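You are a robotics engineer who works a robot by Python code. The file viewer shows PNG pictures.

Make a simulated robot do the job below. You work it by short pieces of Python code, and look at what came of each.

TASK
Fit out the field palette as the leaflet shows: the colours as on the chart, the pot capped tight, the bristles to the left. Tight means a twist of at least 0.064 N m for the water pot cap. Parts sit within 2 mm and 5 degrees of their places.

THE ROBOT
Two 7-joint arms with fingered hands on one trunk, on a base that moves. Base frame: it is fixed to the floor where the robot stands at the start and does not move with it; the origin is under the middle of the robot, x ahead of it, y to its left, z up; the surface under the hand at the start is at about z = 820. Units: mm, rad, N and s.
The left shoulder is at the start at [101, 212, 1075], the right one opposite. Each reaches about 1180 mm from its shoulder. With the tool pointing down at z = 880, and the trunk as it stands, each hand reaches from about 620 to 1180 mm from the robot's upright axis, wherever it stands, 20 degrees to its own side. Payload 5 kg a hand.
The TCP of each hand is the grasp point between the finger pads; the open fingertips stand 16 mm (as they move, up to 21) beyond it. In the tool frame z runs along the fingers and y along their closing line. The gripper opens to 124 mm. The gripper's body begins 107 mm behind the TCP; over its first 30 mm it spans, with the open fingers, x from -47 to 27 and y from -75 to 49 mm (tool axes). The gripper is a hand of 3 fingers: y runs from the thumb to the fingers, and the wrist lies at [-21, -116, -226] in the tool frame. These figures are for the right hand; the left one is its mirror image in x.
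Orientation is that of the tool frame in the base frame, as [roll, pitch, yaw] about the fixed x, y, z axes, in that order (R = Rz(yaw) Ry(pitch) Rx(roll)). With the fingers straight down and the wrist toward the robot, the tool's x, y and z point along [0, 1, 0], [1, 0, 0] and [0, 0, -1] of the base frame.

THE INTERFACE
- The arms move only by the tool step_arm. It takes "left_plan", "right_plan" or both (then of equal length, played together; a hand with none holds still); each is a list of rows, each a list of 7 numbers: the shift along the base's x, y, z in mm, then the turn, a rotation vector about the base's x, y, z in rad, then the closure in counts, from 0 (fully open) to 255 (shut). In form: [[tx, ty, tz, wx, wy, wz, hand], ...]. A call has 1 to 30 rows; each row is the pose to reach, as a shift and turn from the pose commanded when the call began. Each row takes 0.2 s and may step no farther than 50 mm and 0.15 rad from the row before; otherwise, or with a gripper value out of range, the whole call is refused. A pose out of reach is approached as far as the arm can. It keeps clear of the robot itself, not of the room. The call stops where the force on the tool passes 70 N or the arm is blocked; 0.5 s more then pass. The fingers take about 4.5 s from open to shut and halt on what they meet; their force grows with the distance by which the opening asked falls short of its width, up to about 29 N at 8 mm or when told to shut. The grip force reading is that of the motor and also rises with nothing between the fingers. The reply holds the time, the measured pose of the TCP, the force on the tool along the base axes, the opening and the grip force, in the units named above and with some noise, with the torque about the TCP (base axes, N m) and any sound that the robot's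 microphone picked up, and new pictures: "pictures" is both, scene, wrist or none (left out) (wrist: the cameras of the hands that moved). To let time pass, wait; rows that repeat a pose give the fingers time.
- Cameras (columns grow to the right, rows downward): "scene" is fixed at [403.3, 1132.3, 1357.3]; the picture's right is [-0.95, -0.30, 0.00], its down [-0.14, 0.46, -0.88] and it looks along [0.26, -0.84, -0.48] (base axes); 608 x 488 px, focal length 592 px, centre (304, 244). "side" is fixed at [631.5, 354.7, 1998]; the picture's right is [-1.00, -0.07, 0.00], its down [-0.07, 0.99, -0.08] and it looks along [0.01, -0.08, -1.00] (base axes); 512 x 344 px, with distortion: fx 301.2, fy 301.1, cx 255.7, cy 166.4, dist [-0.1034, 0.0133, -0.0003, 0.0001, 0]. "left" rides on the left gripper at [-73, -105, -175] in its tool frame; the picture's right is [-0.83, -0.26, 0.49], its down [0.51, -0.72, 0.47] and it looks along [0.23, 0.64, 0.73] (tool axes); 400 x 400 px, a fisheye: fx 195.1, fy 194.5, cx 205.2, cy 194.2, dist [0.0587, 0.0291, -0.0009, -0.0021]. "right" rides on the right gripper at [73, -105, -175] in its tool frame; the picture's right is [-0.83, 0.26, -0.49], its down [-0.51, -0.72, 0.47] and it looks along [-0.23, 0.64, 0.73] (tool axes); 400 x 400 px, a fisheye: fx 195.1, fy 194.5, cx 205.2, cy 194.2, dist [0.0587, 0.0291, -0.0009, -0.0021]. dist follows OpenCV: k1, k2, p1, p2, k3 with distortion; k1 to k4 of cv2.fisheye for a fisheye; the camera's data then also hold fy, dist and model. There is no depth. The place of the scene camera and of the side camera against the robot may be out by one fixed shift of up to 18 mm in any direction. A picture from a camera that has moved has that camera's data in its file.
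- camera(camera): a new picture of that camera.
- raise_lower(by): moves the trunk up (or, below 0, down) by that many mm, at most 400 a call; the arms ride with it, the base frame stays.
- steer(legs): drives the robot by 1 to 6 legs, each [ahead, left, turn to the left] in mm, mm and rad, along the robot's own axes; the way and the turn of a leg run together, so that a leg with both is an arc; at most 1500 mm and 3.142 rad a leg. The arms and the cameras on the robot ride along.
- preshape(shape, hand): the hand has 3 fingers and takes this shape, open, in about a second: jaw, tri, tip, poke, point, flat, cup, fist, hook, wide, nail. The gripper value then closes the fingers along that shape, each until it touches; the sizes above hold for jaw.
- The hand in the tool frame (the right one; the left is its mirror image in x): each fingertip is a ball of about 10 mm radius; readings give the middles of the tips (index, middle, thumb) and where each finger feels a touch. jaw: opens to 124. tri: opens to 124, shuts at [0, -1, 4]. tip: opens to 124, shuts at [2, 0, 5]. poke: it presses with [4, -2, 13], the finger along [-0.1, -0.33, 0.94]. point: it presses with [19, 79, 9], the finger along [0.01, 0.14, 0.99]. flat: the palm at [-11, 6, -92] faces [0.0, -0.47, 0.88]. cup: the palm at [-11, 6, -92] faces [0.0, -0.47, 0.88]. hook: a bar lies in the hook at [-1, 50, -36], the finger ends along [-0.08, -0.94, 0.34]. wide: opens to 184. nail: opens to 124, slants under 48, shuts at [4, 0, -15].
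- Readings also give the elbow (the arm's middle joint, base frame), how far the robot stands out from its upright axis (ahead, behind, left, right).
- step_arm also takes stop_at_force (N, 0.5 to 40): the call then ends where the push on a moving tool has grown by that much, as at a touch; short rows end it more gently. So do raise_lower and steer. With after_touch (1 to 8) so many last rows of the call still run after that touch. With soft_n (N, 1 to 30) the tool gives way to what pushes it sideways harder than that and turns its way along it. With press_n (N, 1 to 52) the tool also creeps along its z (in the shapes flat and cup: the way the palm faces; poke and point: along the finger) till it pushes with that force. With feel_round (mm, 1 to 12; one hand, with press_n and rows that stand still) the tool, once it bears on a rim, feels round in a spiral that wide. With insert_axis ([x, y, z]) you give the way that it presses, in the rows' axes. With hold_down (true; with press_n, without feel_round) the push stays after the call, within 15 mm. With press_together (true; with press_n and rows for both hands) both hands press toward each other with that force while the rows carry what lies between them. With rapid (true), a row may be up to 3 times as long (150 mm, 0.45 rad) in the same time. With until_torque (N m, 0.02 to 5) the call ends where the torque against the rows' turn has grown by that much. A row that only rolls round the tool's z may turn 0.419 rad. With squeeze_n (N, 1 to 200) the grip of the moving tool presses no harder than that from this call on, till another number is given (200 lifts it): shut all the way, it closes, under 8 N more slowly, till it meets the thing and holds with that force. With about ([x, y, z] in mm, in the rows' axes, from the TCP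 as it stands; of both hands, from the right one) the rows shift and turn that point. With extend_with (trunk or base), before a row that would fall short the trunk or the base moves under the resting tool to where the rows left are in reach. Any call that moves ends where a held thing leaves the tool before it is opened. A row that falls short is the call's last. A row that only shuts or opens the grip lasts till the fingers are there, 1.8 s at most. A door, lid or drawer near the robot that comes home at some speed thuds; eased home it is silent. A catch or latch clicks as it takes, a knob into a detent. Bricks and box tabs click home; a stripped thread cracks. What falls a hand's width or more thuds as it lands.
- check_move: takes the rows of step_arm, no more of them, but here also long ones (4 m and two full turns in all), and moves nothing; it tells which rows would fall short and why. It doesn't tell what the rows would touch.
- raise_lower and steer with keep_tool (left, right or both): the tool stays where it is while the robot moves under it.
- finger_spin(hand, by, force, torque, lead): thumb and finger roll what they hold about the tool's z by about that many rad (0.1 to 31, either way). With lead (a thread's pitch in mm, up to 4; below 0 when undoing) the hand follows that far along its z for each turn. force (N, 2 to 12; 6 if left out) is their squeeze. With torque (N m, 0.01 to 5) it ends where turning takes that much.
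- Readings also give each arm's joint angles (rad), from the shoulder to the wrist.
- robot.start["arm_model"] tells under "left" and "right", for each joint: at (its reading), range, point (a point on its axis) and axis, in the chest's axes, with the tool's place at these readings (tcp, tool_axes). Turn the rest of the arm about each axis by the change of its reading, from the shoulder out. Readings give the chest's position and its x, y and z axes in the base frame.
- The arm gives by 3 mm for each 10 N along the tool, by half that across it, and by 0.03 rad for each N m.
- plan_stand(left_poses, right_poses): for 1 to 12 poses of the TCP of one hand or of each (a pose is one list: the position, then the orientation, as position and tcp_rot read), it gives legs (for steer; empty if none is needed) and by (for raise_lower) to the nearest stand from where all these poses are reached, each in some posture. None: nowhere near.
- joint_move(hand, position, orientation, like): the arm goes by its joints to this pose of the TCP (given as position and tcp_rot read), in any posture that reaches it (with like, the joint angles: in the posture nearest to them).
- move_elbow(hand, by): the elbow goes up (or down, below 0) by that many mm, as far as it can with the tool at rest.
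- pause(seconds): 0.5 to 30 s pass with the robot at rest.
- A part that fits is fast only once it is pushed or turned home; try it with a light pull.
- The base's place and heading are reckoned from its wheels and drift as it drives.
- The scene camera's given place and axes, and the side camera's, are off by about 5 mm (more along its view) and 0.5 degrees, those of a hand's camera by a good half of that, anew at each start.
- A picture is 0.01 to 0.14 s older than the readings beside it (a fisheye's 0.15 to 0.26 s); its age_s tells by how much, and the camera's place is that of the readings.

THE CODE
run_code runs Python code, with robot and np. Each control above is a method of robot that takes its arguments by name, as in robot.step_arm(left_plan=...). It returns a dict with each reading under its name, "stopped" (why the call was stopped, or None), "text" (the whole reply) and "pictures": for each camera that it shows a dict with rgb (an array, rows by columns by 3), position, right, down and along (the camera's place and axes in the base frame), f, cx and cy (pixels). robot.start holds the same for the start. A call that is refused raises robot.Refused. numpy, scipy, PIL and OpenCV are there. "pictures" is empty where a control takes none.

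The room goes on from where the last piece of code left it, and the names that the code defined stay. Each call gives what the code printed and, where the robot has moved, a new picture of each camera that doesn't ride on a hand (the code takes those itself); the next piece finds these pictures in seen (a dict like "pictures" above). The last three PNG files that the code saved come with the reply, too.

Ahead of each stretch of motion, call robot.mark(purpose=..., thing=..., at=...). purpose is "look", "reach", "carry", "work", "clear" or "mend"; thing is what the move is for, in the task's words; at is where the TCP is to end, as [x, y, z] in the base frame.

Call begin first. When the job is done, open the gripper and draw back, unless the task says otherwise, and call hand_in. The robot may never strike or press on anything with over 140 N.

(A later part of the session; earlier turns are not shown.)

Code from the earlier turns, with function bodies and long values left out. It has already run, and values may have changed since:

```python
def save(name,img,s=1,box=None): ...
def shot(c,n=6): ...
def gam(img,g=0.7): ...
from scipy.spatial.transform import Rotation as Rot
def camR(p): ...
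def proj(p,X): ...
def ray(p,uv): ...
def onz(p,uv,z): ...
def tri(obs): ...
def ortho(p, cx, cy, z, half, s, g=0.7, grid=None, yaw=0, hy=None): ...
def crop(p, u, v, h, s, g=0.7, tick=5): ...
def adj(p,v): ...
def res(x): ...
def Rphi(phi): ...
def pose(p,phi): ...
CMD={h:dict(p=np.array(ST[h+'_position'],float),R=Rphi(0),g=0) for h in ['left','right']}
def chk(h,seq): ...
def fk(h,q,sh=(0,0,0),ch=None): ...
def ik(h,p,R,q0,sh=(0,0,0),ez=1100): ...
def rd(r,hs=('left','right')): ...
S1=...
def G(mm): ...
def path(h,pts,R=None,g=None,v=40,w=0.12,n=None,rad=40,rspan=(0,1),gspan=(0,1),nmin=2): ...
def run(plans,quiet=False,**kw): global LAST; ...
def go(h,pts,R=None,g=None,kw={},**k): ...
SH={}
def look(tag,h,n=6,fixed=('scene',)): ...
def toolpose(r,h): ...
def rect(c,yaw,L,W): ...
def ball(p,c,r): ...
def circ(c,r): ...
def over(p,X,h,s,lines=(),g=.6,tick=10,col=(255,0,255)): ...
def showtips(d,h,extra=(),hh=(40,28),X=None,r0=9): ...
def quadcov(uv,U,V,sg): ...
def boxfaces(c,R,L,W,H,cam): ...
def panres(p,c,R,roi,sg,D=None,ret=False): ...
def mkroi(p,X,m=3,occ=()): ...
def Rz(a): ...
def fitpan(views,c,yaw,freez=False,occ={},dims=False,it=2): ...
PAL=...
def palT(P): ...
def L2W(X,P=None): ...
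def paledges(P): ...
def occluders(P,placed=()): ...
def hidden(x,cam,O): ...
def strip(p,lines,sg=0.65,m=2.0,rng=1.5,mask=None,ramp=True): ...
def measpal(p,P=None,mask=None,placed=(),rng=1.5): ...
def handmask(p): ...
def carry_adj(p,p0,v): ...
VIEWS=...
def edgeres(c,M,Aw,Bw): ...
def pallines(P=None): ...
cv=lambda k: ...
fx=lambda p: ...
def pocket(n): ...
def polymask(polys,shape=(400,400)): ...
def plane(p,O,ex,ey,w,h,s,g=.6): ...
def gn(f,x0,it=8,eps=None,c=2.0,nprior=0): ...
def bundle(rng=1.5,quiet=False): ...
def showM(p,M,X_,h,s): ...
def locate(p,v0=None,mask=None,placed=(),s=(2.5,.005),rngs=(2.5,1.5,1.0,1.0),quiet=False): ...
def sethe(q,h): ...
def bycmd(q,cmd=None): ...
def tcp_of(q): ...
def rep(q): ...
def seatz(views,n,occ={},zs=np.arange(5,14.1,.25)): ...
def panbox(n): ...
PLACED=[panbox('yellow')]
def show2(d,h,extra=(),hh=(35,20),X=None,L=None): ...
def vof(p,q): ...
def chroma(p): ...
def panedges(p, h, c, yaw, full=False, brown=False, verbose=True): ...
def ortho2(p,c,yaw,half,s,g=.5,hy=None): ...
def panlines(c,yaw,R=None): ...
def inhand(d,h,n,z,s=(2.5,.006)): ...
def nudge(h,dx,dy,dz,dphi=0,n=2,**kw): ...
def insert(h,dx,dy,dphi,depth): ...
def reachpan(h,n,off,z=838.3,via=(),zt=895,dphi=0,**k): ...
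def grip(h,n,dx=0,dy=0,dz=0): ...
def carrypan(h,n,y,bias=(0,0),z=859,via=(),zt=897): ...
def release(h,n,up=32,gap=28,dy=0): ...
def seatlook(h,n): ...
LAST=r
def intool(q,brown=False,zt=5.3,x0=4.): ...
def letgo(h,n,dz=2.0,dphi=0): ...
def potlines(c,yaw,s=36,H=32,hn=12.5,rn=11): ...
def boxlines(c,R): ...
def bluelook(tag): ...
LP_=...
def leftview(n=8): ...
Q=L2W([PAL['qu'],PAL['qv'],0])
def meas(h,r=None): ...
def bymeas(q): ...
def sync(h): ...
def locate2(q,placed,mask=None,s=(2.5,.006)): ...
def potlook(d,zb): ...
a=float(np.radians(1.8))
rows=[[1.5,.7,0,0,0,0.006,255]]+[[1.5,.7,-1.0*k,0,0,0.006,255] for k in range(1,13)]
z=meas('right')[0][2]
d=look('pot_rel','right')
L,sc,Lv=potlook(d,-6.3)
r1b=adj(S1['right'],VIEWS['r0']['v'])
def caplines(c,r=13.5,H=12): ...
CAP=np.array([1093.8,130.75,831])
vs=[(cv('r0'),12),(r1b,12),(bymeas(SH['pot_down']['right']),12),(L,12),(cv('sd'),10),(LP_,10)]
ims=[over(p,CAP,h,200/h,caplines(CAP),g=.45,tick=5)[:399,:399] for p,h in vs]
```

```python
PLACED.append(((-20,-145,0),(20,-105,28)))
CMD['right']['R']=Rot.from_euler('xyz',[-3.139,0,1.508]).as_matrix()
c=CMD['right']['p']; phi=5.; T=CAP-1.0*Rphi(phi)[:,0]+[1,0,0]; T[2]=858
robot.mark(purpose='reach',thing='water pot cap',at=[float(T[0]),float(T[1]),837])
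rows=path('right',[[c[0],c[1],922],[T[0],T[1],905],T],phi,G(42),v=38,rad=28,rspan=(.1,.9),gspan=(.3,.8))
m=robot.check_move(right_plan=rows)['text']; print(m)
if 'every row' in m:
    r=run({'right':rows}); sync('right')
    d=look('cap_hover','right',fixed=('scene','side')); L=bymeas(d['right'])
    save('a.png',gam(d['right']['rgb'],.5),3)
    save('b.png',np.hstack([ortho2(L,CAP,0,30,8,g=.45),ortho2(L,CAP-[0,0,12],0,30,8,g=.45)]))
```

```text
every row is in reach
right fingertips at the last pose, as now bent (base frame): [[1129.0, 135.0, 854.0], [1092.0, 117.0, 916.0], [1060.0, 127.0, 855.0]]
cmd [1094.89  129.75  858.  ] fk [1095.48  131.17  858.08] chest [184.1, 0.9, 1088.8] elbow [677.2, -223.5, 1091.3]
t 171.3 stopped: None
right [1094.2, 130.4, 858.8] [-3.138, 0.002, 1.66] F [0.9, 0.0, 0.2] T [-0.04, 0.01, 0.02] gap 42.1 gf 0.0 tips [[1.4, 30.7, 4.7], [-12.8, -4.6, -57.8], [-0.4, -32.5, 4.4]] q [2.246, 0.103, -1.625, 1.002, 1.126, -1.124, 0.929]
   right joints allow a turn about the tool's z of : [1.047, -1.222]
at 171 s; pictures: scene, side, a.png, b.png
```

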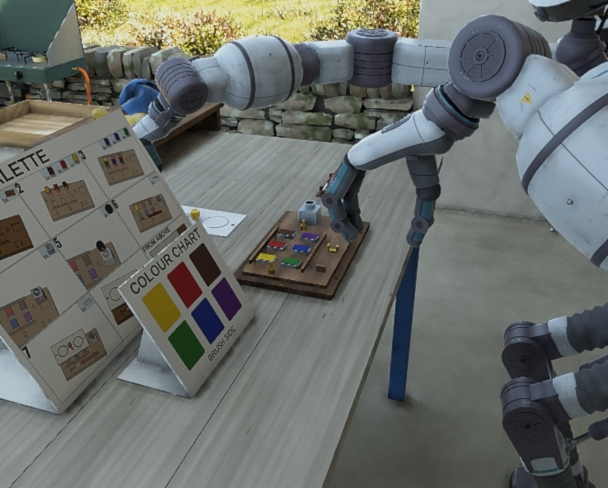

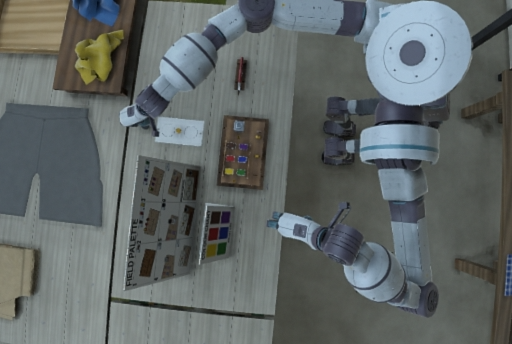

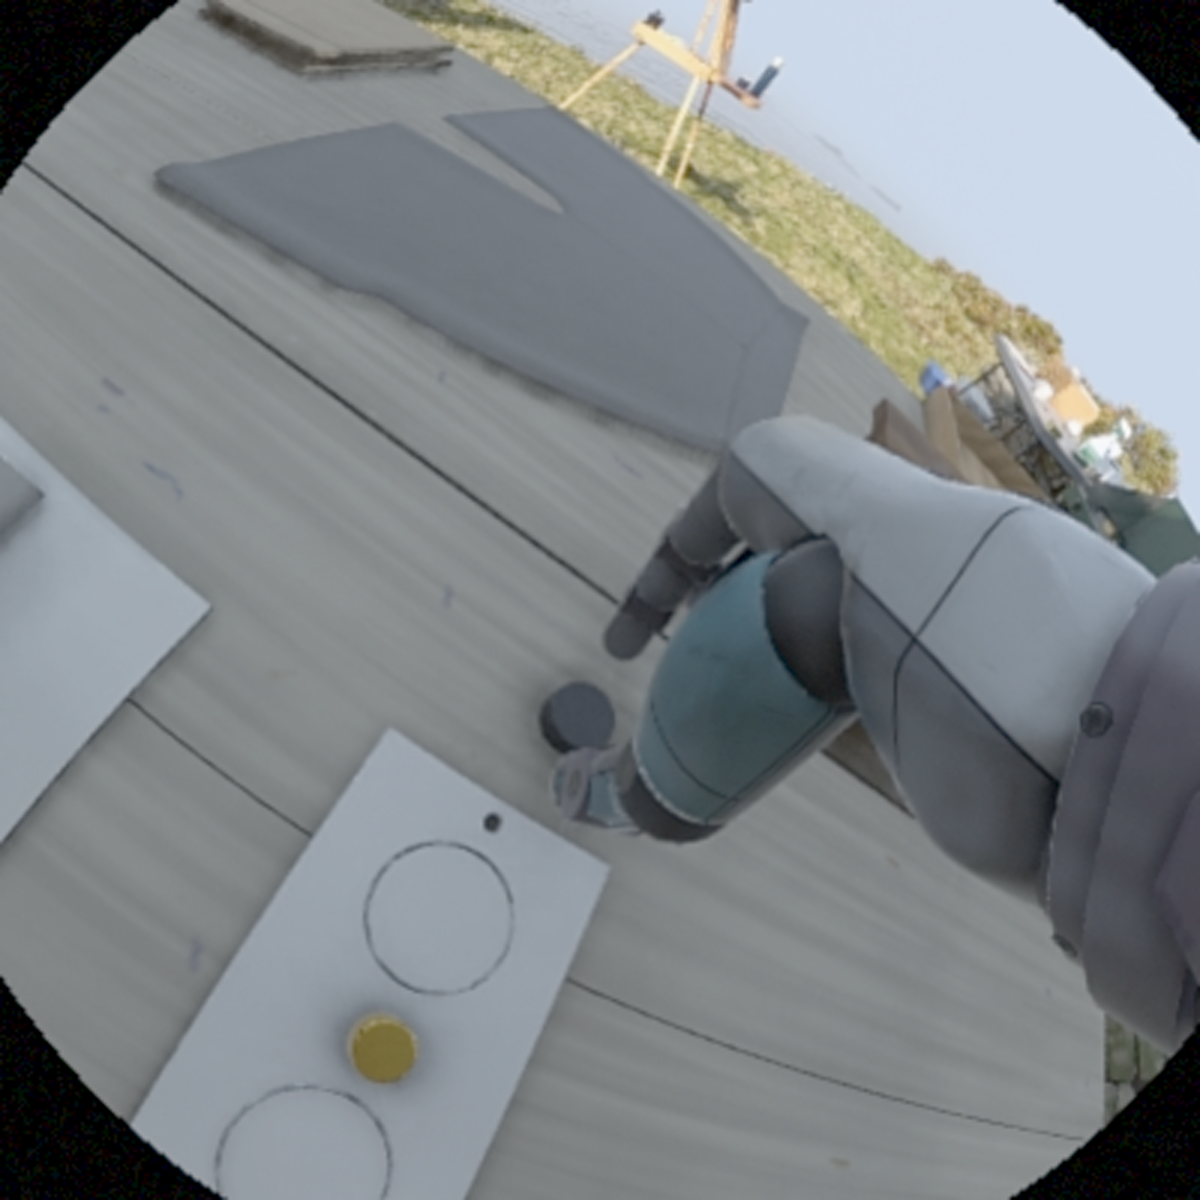

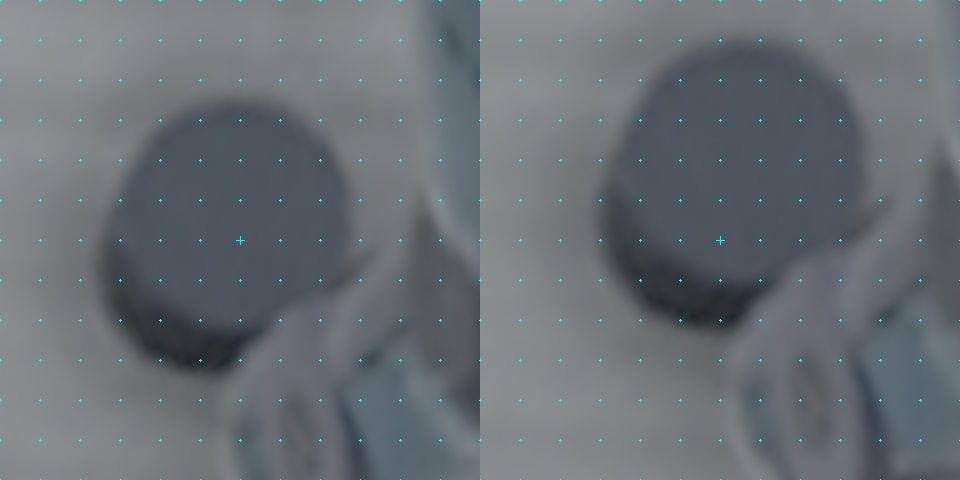

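```python
c=CMD['right']['p']
r=go('right',[[c[0]+1.4,c[1],836.3]],v=8)
sync('right'); d=look('cap_down','right'); L=bycmd(d['right'],(np.zeros(3),Rphi(0)))
save('b.png',np.hstack([ortho2(L,[0,0,-4.5],0,30,8,g=.45),over(L,[0,0,-5],30,8,[ball(L,Rphi(0)@t,r0) for t,r0 in zip(LAST['right_fingertips'],(9,9,10.5))],g=.45)]))
```

```text
cmd [1096.24  130.78  836.3 ] fk [1097.58  130.68  836.04] chest [183.8, 0.8, 1088.9] elbow [682.6, -220.5, 1077.6]
t 172.6 stopped: None
right [1097.7, 129.7, 836.8] [-3.14, 0.002, 1.66] F [-0.3, -0.8, 1.7] T [-0.04, -0.07, -0.02] gap 41.9 gf 0.1 tips [[1.4, 30.7, 4.7], [-12.8, -4.6, -57.8], [-0.4, -32.5, 4.4]] q [2.218, 0.099, -1.627, 0.991, 1.103, -1.105, 0.935]
   right_touch : [[5.0, 34.7, 16.6], None, None]
   right joints allow a turn about the tool's z of : [1.047, -1.222]
at 173 s; pictures: scene, side, b.png
```

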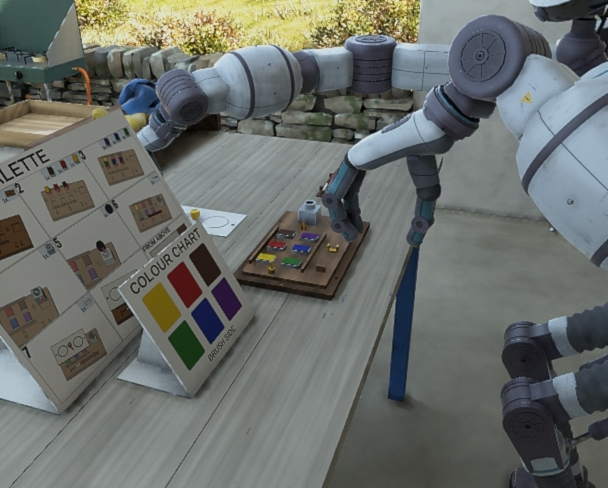

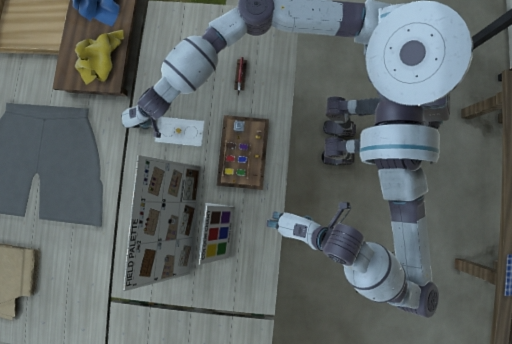

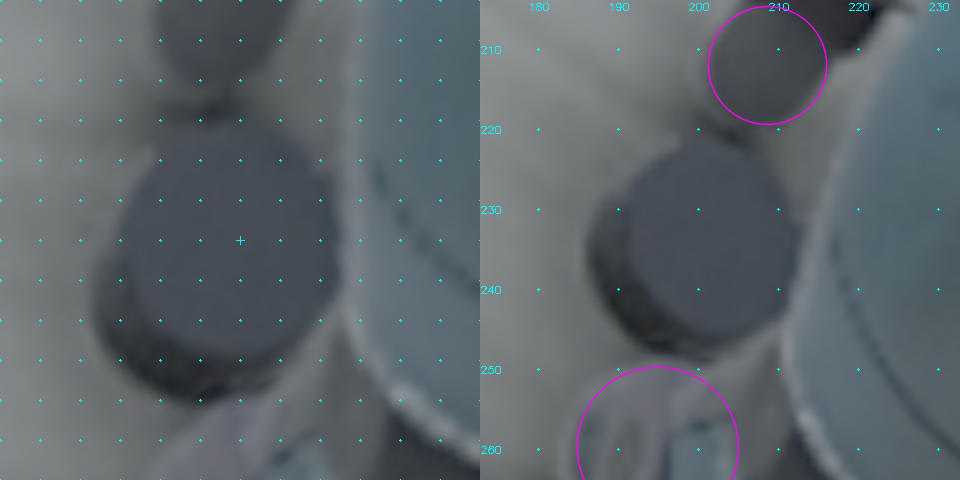

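```python
r=run({'right':[[0,-1,.5,0,0,0,G(39)],[0,-1,.5,0,0,0,255],[0,-1,.5,0,0,0,255]]},squeeze_n=8)
sync('right'); d=look('cap_grip','right'); L=bycmd(d['right'],(np.zeros(3),Rphi(0)))
save('b.png',np.hstack([ortho2(L,[0,0,-4.5],0,30,8,g=.45),ortho2(L,[0,0,-16.5],0,30,8,g=.45)]))
# the neck, seen free now
sc=fx(shot('scene',10)); Lv=leftview(10); sd=fx(shot('side',10))
def darkc(p,X_,rad):
    u,v=proj(p,X_); V,U=np.mgrid[int(v)-12:int(v)+13,int(u)-12:int(u)+13]; I=p['f32'][V,U].mean(2)
    k=np.hypot(U-u,V-v)<rad; w=np.clip(np.median(I[k])*.5+I[k].min()*.5-I,0,None)*k; return np.array([(w*U).sum(),(w*V).sum()])/w.sum()
N0=Q+[0,0,39.5]; ob=[(sc,darkc(sc,N0,6)),(Lv,darkc(Lv,N0,5)),(sd,darkc(sd,N0,3.5))]
NECK,e=tri(ob); print(NECK,NECK-Q,e)
save('a.png',np.hstack([over(p,NECK,h,240/h,[circ(NECK,11),circ(NECK,8.3)],tick=5)[:479,:479] for p,h in ((sc,15),(Lv,12),(sd,10))]))
```

```text
cmd [1097.64  129.19  836.92] fk [1097.34  129.38  835.7 ] chest [183.9, 0.9, 1088.9] elbow [678.1, -223.8, 1081.8]
t 174.1 stopped: None
right [1096.9, 129.7, 837.9] [-3.14, 0.002, 1.66] F [0.6, -0.1, 1.0] T [0.01, -0.02, 0.01] gap 27.9 gf 7.8 tips [[2.0, 20.6, 4.9], [-12.1, -4.1, -71.2], [-0.2, -23.0, 2.7]] q [2.218, 0.101, -1.627, 0.993, 1.103, -1.107, 0.934]
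   left_mean force : [0.3, 0.06, -0.13]
   right_mean force : [0.12, -0.05, 0.66]
   right_touch : [[-0.2, 15.4, 5.1], None, [-0.5, -15.0, 2.6]]
   right joints allow a turn about the tool's z of : [1.047, -1.222]
[717.75 115.35 877.3 ] [ 0.09  0.38 39.94] [[0.3, 0.1], [0.1, -0.1], [-0.2, 0.1]]
at 174 s; pictures: scene, side, b.png, a.png
```

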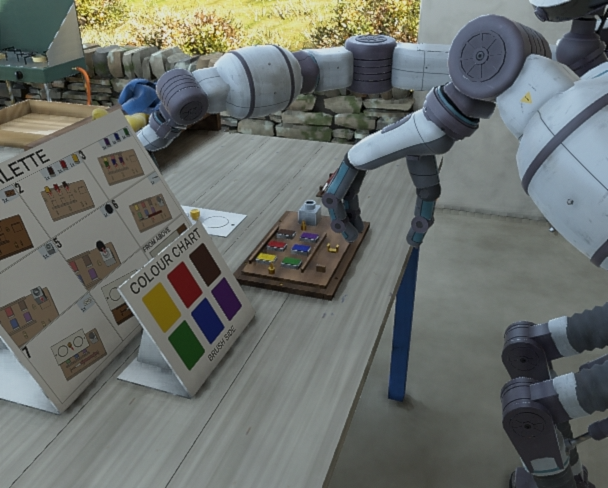

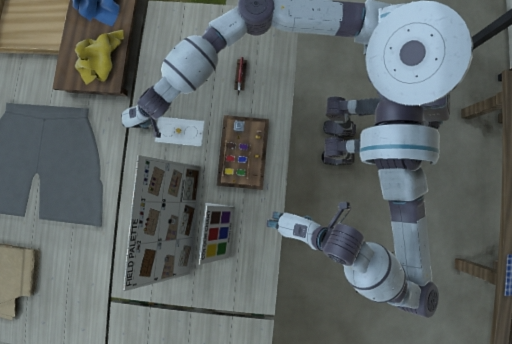

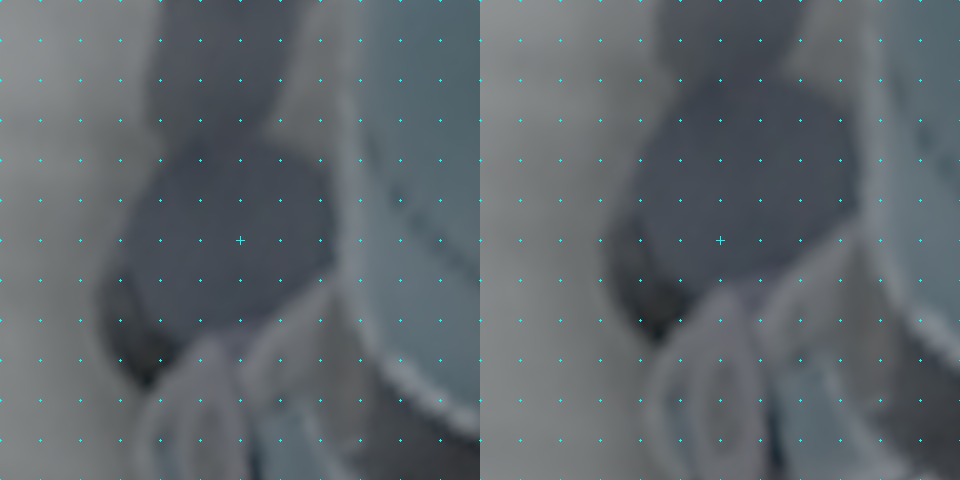

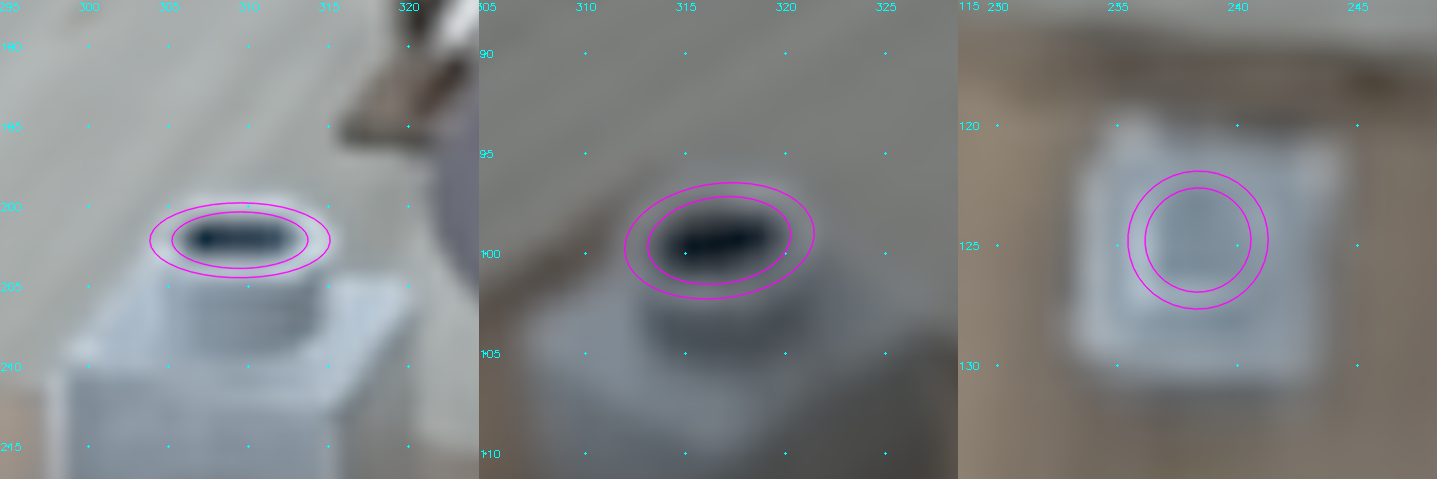

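```python
c=CMD['right']['p']; phi=5.; T=NECK-Rz(phi)@[-.7,.7,0]+[.6,0,0]; T[2]=899
robot.mark(purpose='carry',thing='water pot cap',at=[float(T[0]),float(T[1]),890])
r=go('right',[[c[0],c[1],890],[T[0],T[1],932],T],phi,v=34,rad=25)
sync('right'); d=look('cap_over','right')
def caplook(d,zt):
    L=locate2(d['right'],PLACED); rep(L); sc=fx(d['scene']); Lv=leftview(); C_=NECK+[0,0,zt]
    ex=caplines(C_,14,12)
    save('a.png',np.vstack([np.hstack([ortho2(L,C_,0,30,8,g=.45),over(sc,C_-[0,0,10],16,15,ex,tick=5),over(Lv,C_-[0,0,10],12,20,ex,tick=5)]),
      np.hstack([ortho2(L,C_-[0,0,12],0,30,8,g=.45),over(sc,C_-[0,0,10],16,15,tick=0),over(Lv,C_-[0,0,10],12,20,tick=0)])]))
    return L,sc,Lv
L,sc,Lv=caplook(d,CMD['right']['p'][2]-895.3+12)
```

```text
cmd [719.1  114.71 899.  ] fk [717.46 114.41 898.99] chest [182.7, 0.6, 1091.7] elbow [652.7, -357.5, 1145.8]
t 177.9 stopped: None
right [719.4, 114.9, 899.4] [-3.14, 0.002, 1.66] F [0.3, 0.3, -0.6] T [0.01, -0.01, 0.04] gap 28.0 gf 7.9 tips [[2.0, 20.6, 4.9], [-12.3, -2.2, -70.7], [-0.2, -23.0, 2.7]] q [2.356, 0.386, -1.607, 2.147, 1.058, -1.581, 1.679]
   right_touch : [[0.7, 13.2, 5.3], None, [-1.0, -15.1, 2.9]]
   right joints allow a turn about the tool's z of : [1.92, -4.363]
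locate 31 212 [ 0.57 -1.01  0.97 -0.3   0.13  0.33]
tcp by camera [718.94 113.34 900.24] tilt [-0.21 -0.43] phi 5.44
at 178 s; pictures: scene, side, a.png
```

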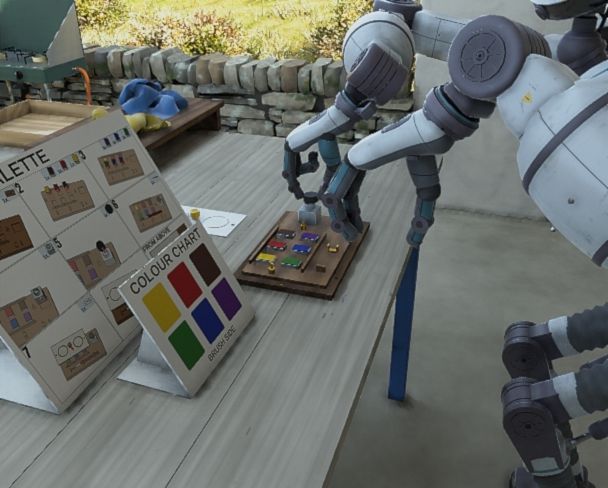

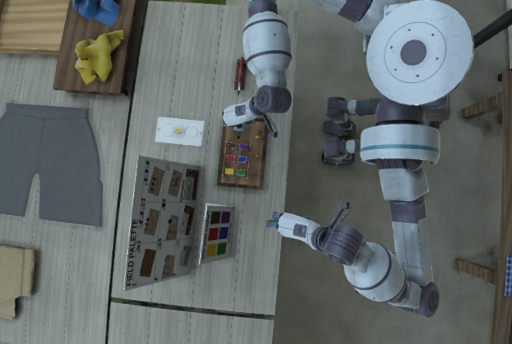

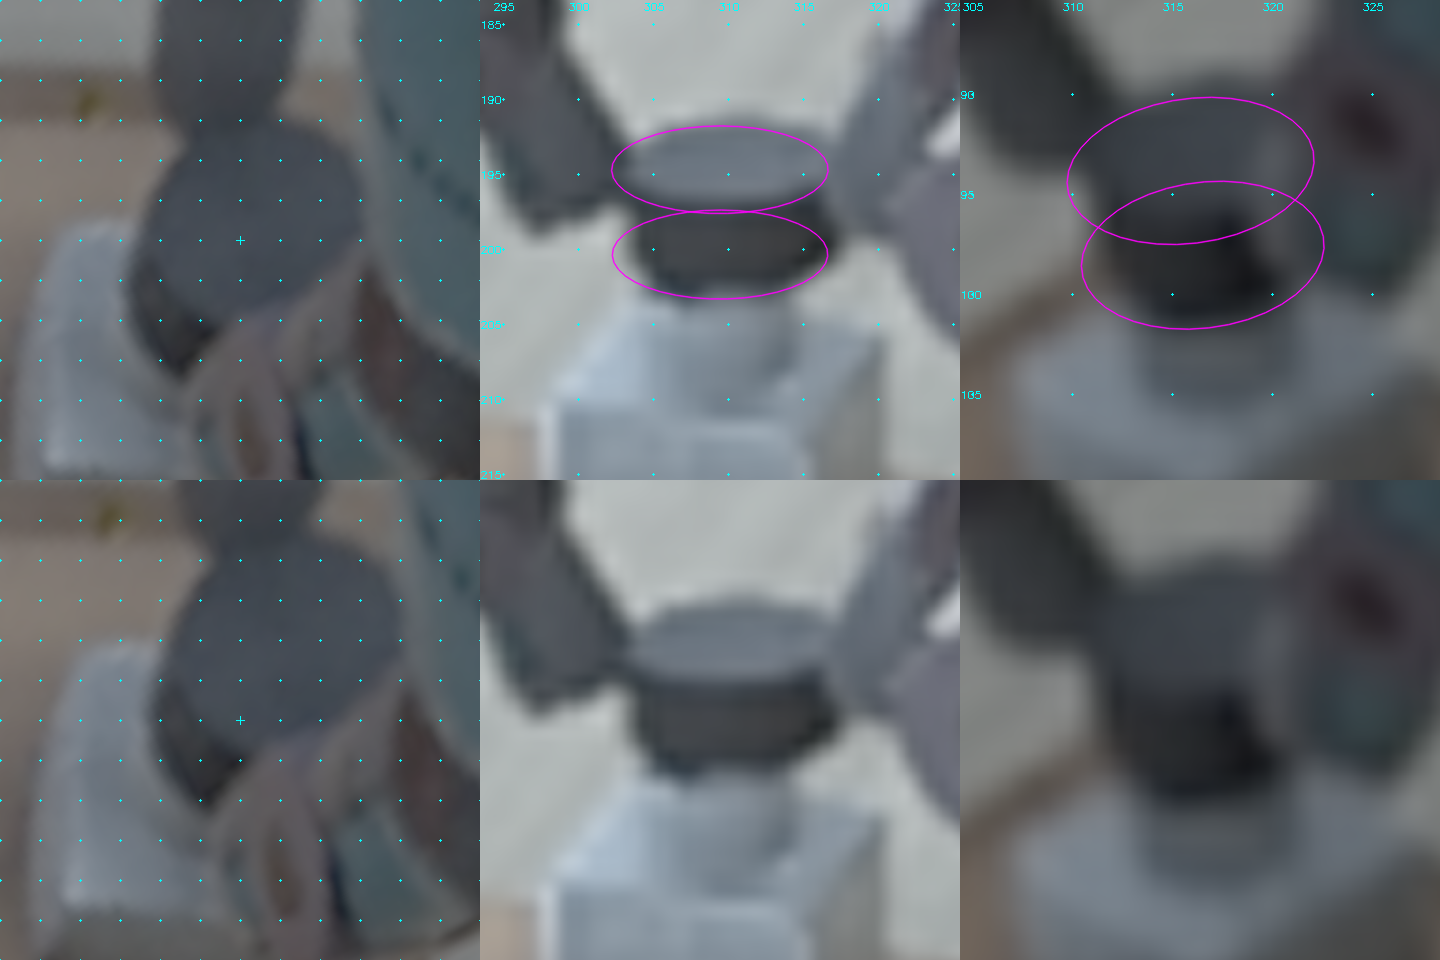

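```python
r=nudge('right',1.2,1.2,-2.5,0,n=2)
sync('right'); d=look('cap_over2','right'); L,sc,Lv=caplook(d,CMD['right']['p'][2]-894.5+12)
```

```text
cmd [719.63 115.86 896.7 ] fk [719.76 116.   897.08] chest [182.8, 0.6, 1091.7] elbow [648.5, -355.2, 1145.1]
t 178.8 stopped: None
right [720.2, 115.1, 897.3] [-3.138, 0.002, 1.66] F [0.0, 1.0, 0.3] T [-0.01, -0.01, 0.0] gap 28.0 gf 8.0 tips [[2.0, 20.6, 4.9], [-12.3, -2.2, -70.7], [-0.2, -23.0, 2.7]] q [2.353, 0.382, -1.609, 2.14, 1.054, -1.58, 1.677]
   right_touch : [[0.4, 14.3, 4.5], None, [-1.3, -14.5, 2.7]]
   right joints allow a turn about the tool's z of : [1.92, -4.363]
locate 31 216 [ 0.3  -0.47 -1.03 -0.3   0.16  0.32]
tcp by camera [720.14 114.78 896.18] tilt [-0.35 -0.43] phi 5.43
at 179 s; pictures: scene, side, a.png
```

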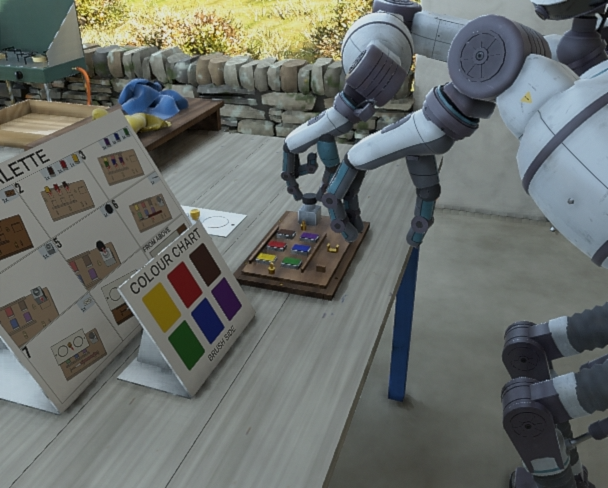

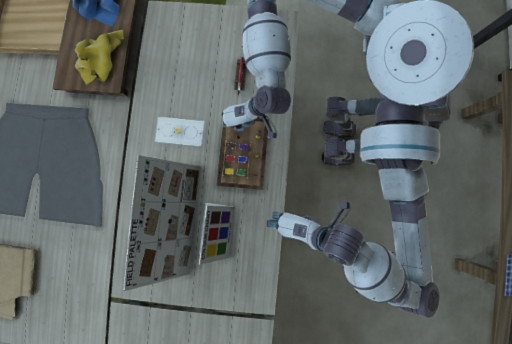

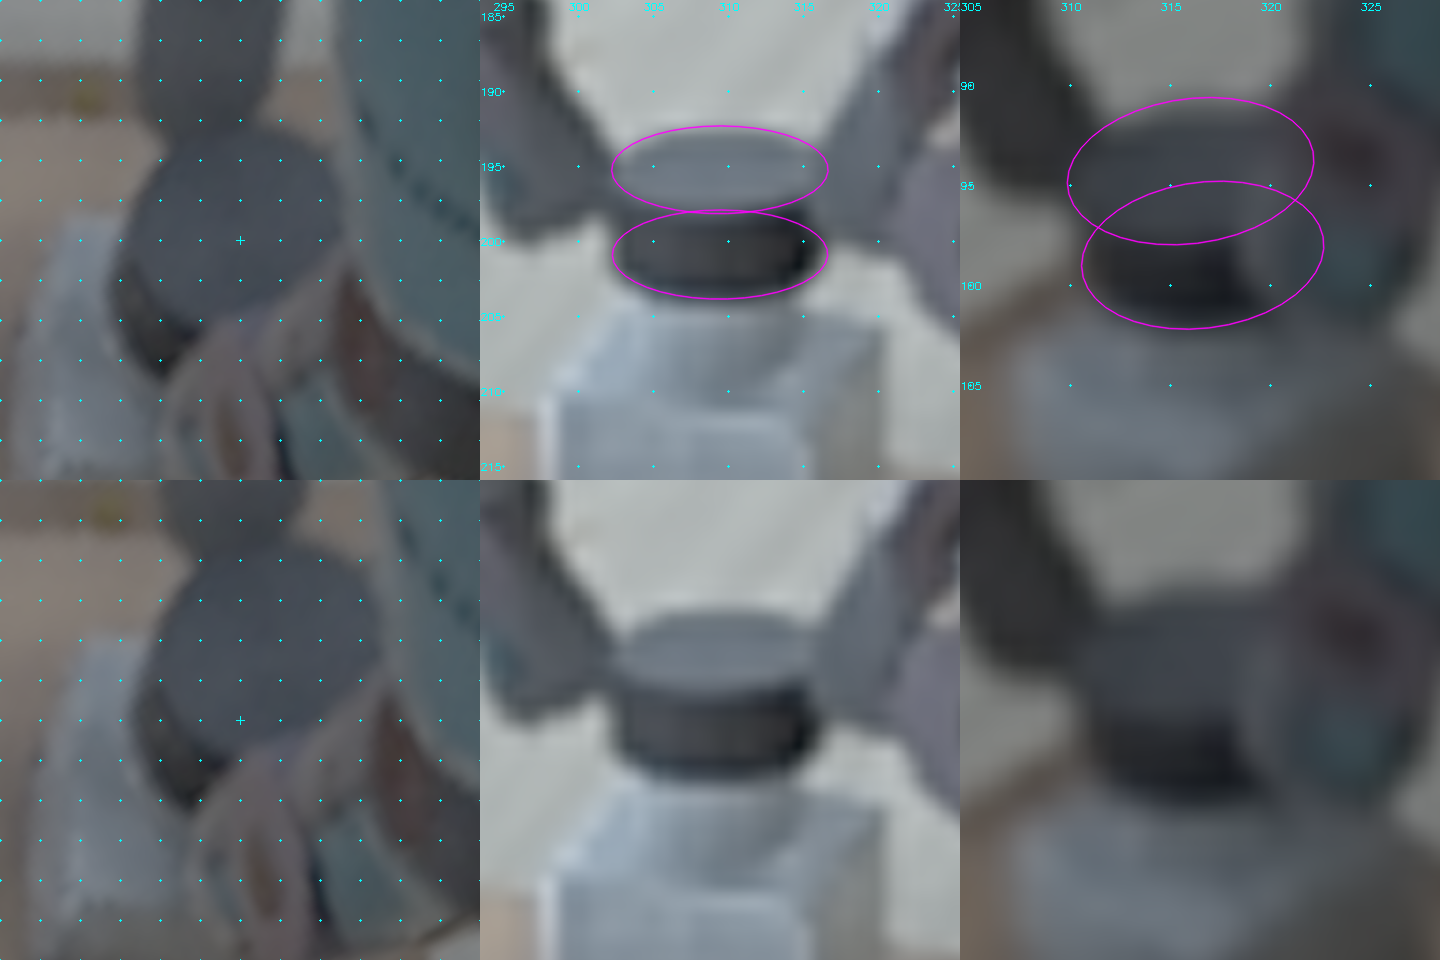

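```python
import inspect
robot.mark(purpose='carry',thing='water pot cap',at=[720,115.5,890])
rows=[[0,0,-0.7*k,0,0,0,255] for k in range(1,17)]
r=run({'right':rows},stop_at_force=2.5)
print(r['text'][-900:])
d=look('cap_on','right')
p,_=meas('right'); print(p)
L,sc,Lv=caplook(d,p[2]-895+12)
```

```text
cmd [719.7 115.1 891.3] fk [720.38 116.96 891.  ] chest [183.5, 1.7, 1090.6] elbow [654.2, -354.6, 1144.0]
t 182.2 stopped: stopped in row 14 (right hand): the force on the tool changed by as much as was asked; the commanded pose now lies on the row's line, as far along as the tool got
right [719.7, 115.1, 891.3] [-3.14, 0.002, 1.66] F [-0.7, 0.2, 1.4] T [0.01, -0.03, 0.0] gap 26.5 gf 7.9 tips [[2.0, 20.6, 4.9], [-12.3, -2.2, -70.7], [0.4, -22.9, 3.3]] q [2.354, 0.382, -1.621, 2.143, 1.045, -1.573, 1.688]
   right_touch : [[0.6, 13.7, 5.3], None, [0.1, -15.0, 1.9]]
   right joints allow a turn about the tool's z of : [1.92, -4.363]
   stopped in row 14 (right hand) : the force on the tool changed by as much as was asked; the commanded pose now lies on the row's line, as far along as the tool got
5.1, 891.3]
right_tcp_rot: [-3.14, 0.002, 1.66]
right_wrist_force: [-0.7, 0.2, 1.4]
right_torque: [0.01, -0.03, 0.0]
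right_finger_gap: 26.5
right_gripper_force: 7.9
right_shape: tip
right_fingertips: [[2.0, 20.6, 4.9], [-12.3, -2.2, -70.7], [0.4, -22.9, 3.3]]
right_touch: [[0.6, 13.7, 5.3], -, [0.1, -15.0, 1.9]]
right_joint angles: [2.354, 0.382, -1.621, 2.143, 1.045, -1.573, 1.688]
right_elbow: [654.2, -354.6, 1144.0]
right joints allow a turn about the tool's z of: [1.92, -4.363]
trunk travel left (down, up): [-267.0, 297.0]
robot x, y, heading: [94.2, -1.8, 0.002]
stands out: [676.0, 298.0, 752.0, 426.0]
chest position: [183.5, 1.7, 1090.6]
chest axes: [[0.8034, 0.0014, -0.5954], [-0.0017, 1.0, 0.0], [0.5954, 0.001, 0.8034]]
stopped in row 14 (right hand): the force on the tool changed by as much as was asked; the commanded pose now lies on the row's line, as far along as the tool got
[720.04 116.03 891.15]
locate 30 209 [-0.33 -0.75 -1.94 -0.28  0.21  0.38]
tcp by camera [719.47 115.15 889.11] tilt [-0.28 -0.4 ] phi 5.49
at 182 s; pictures: scene, side, a.png
```

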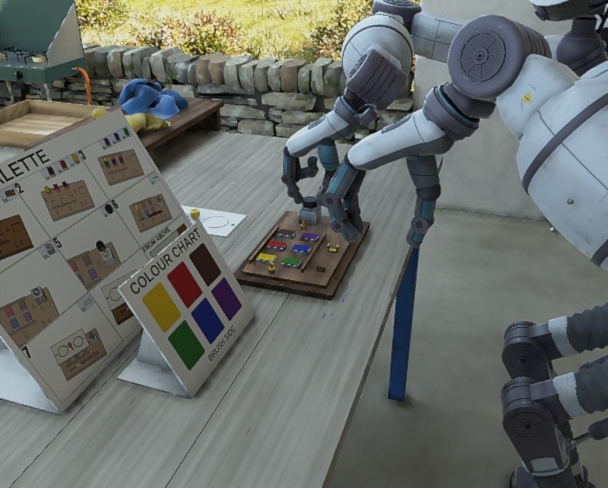

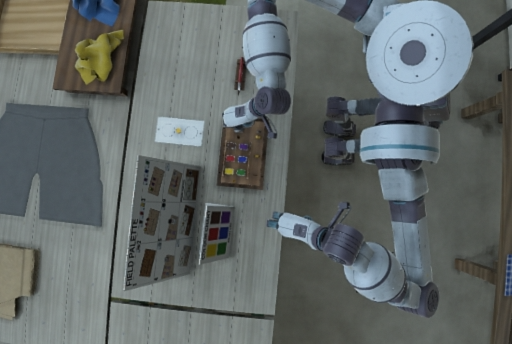

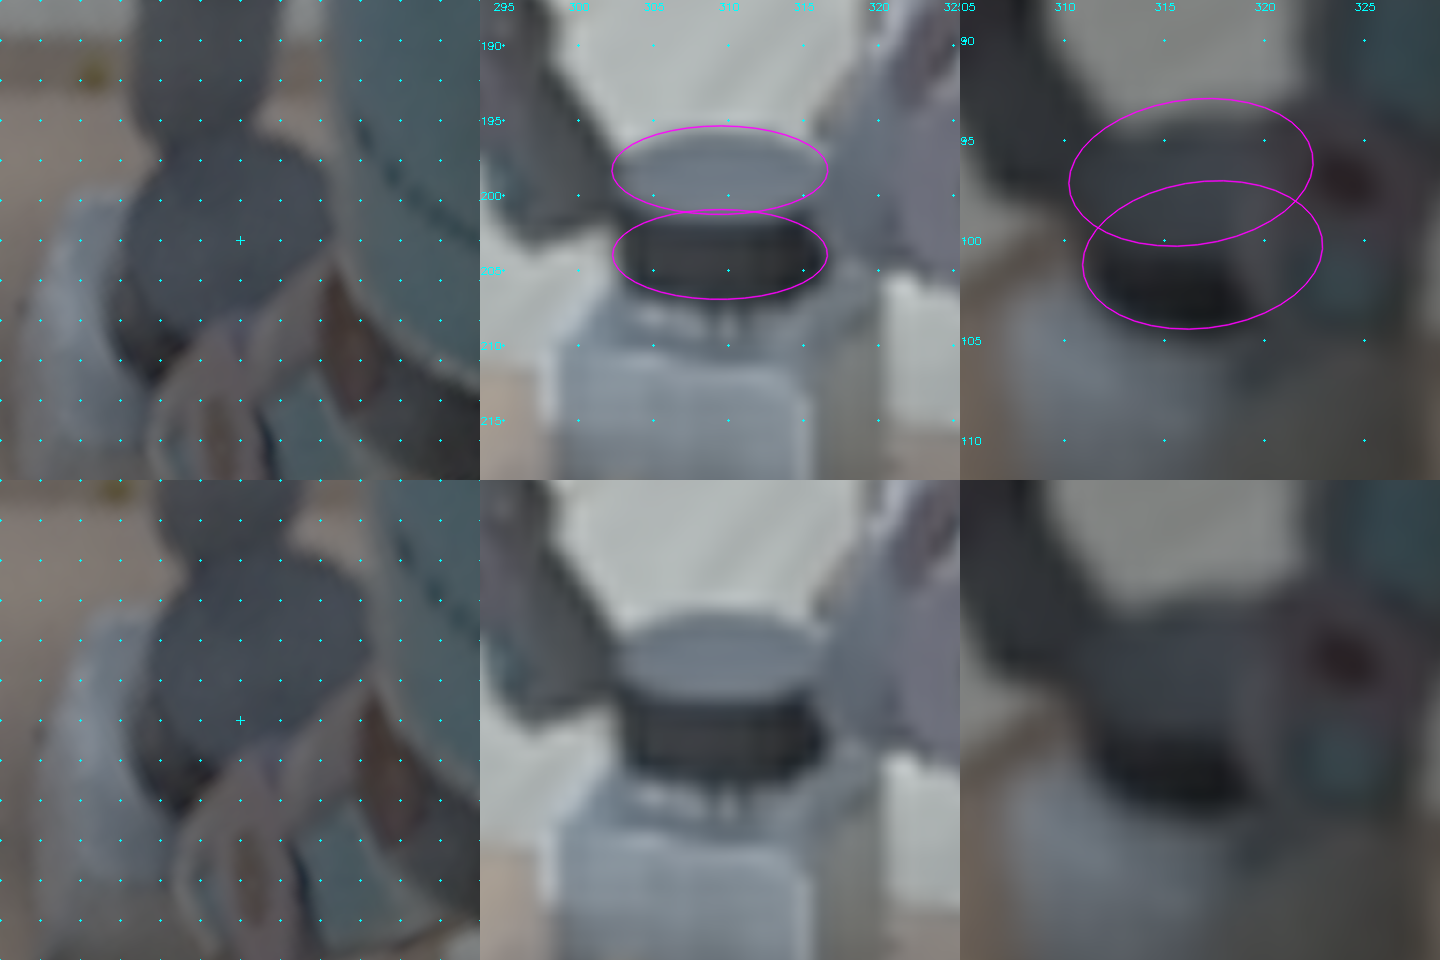

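```python
robot.mark(purpose='work',thing='water pot cap',at=[720,115.5,887])
r=robot.finger_spin(hand='right',by=9.5,force=8,torque=0.10,lead=3); LAST=r
print(r['text'])
CMD['right']['p'],CMD['right']['R']=meas('right'); CMD['right']['g']=G(r['right_finger_gap'])
d=look('cap_spun','right')
p,_=meas('right'); print(p)
L,sc,Lv=caplook(d,p[2]-895+12-1)
```

```text
clock: 200.8
left_position: [519.2, 442.8, 1008.3]
left_tcp_rot: [-3.135, 0.002, 1.484]
left_wrist_force: [0.5, 0.2, 0.4]
left_torque: [0.03, 0.01, 0.0]
left_finger_gap: 58.1
left_gripper_force: 0.0
left_shape: jaw
left_fingertips: [[-8.0, 38.6, 4.3], [15.8, 39.5, 4.5], [-0.3, -40.6, 4.6]]
left_joint angles: [-0.414, 1.206, 1.667, 2.477, 1.632, -1.501, 0.469]
left_elbow: [77.5, 671.9, 1012.3]
right_position: [719.6, 115.5, 886.6]
right_tcp_rot: [-3.138, 0.002, 1.66]
right_wrist_force: [-0.3, 0.1, 0.5]
right_torque: [-0.02, 0.03, 0.01]
right_finger_gap: 34.7
right_gripper_force: 0.1
right_shape: tip
right_fingertips: [[1.9, 25.9, 5.2], [-12.2, -2.9, -62.0], [1.0, -28.0, 3.5]]
right_joint angles: [2.349, 0.382, -1.625, 2.143, 1.04, -1.571, 1.688]
right_elbow: [650.7, -355.4, 1137.3]
trunk travel left (down, up): [-267.0, 297.0]
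robot x, y, heading: [94.2, -1.8, 0.002]
stands out: [679.0, 298.0, 752.0, 427.0]
chest position: [183.6, 1.8, 1090.6]
chest axes: [[0.8034, 0.0014, -0.5955], [-0.0017, 1.0, 0.0], [0.5955, 0.001, 0.8034]]
fingers rolled: 6.877
strokes: 9
stopped: the twist at the wrist rose to the torque asked for
[720.01 116.16 886.78]
locate 30 203 [-0.36 -1.36 -1.42 -0.25  0.1   0.36]
tcp by camera [719.71 114.72 885.43] tilt [-0.29 -0.38] phi 5.47
at 201 s; pictures: scene, side, a.png
```

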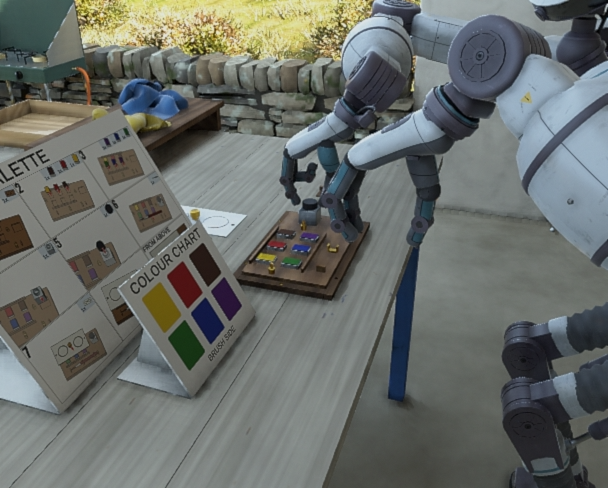

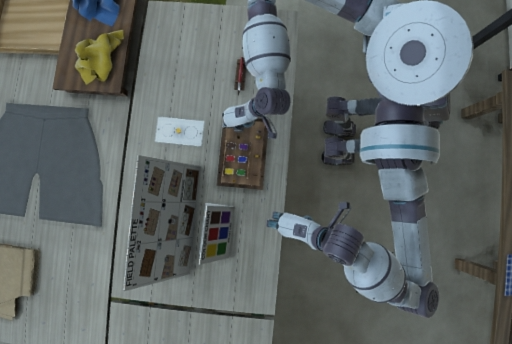

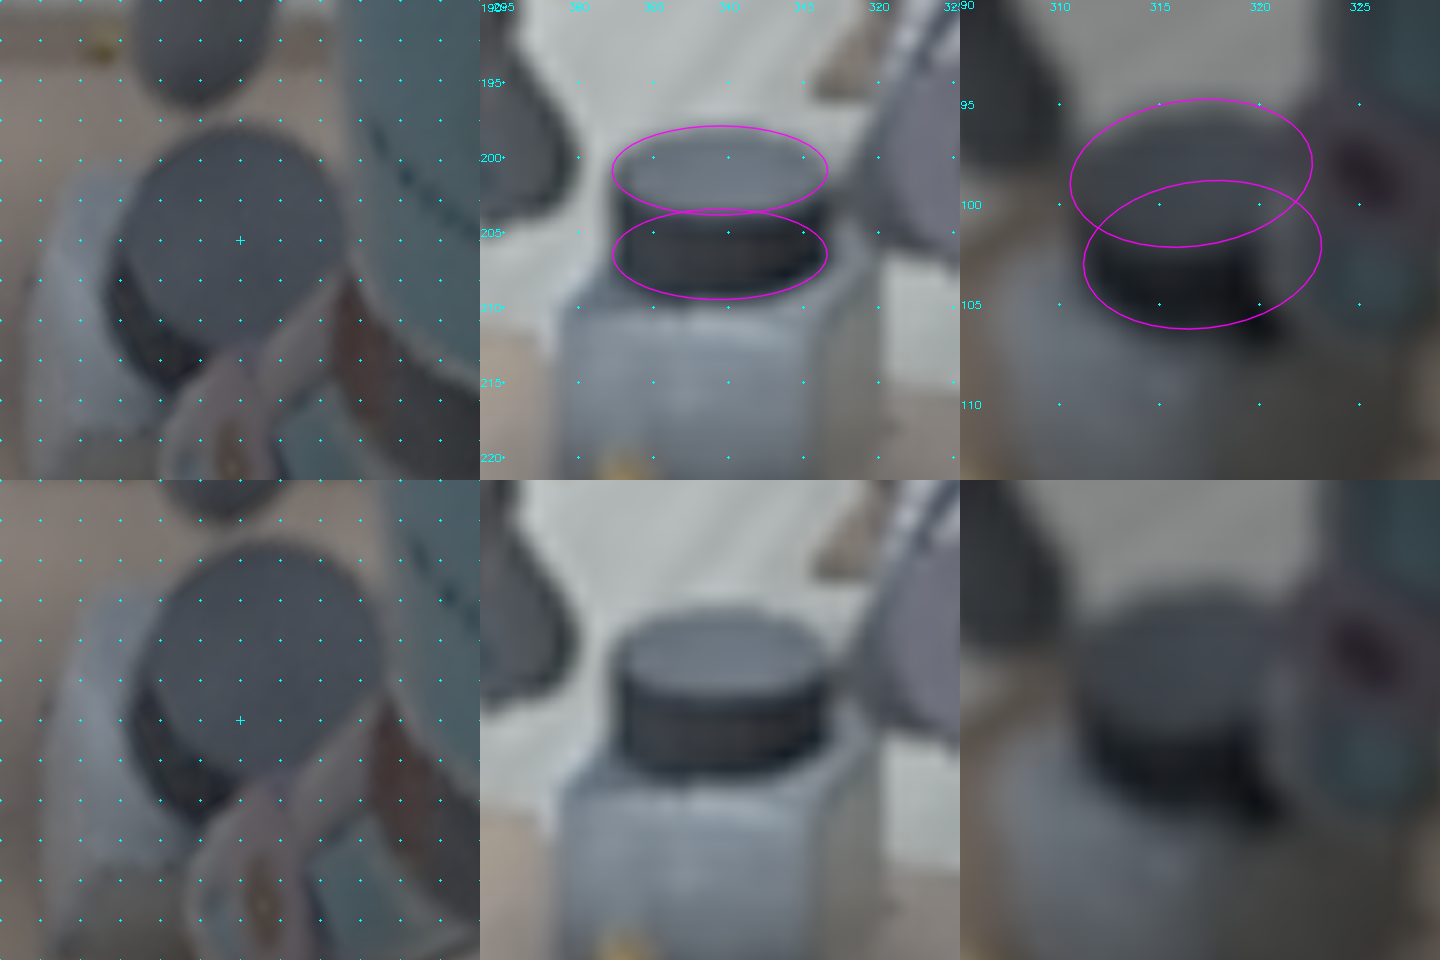

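```python
LC={}
for k,h in [('cap_spun','right'),('pot_over3','right'),('pot_rel','right'),('purple_over','right'),('purple_rel','right'),('green_over','right'),('r_over','right'),('red_rel','right'),('brown_rel','right'),('blue_over','left'),('blue_re3','left'),('blue_re6','left'),('y_rel','left')]:
    try: LC[k]=locate2(SH[k][h],PLACED if k in('cap_spun','pot_over3','pot_rel') else [])
    except Exception as e: print(k,e)
c=L2W([-78,-30,0])
ks=list(LC)
save('a.png',np.vstack([ortho2(LC[k],c,PAL['yaw'],22,6,g=.45,hy=110) for k in ks[:5]]))
save('b.png',np.vstack([ortho2(LC[k],c,PAL['yaw'],22,6,g=.45,hy=110) for k in ks[5:9]]))
save('c.png',np.vstack([ortho2(LC[k],c,PAL['yaw'],22,6,g=.45,hy=110) for k in ks[9:]]))
```

```text
locate 30 203 [-0.36 -1.36 -1.42 -0.25  0.1   0.36]
locate 26 178 [ 0.38 -0.53 -0.71 -0.45  0.34  0.23]
locate 26 179 [ 0.81  0.71 -0.58 -0.37  0.37  0.19]
locate 35 174 [ 1.52 -1.58 -0.38 -0.07  0.13  0.19]
locate 35 183 [-0.25 -0.03 -0.87  0.04 -0.02  0.23]
locate 33 148 [ 0.65  0.13  1.7  -0.13  0.09 -0.14]
locate 46 284 [ 0.61  0.12 -1.12  0.13  0.1   0.07]
locate 50 276 [ 0.1   1.14 -1.22  0.09  0.14  0.11]
locate 49 259 [ 1.96 -0.45 -1.59  0.1   0.58  0.18]
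locate 25 114 [ 0.2  -1.23  2.48  0.48  0.05 -0.39]
locate 29 150 [ 1.1   2.59 -0.33 -0.08  0.45  0.14]
locate 33 160 [ 2.48 -0.49  1.73 -0.04  0.47 -0.21]
locate 45 209 [ 2.27 -2.35 -1.85  0.64  0.32 -0.03]
at 201 s; pictures: a.png, b.png, c.png
```

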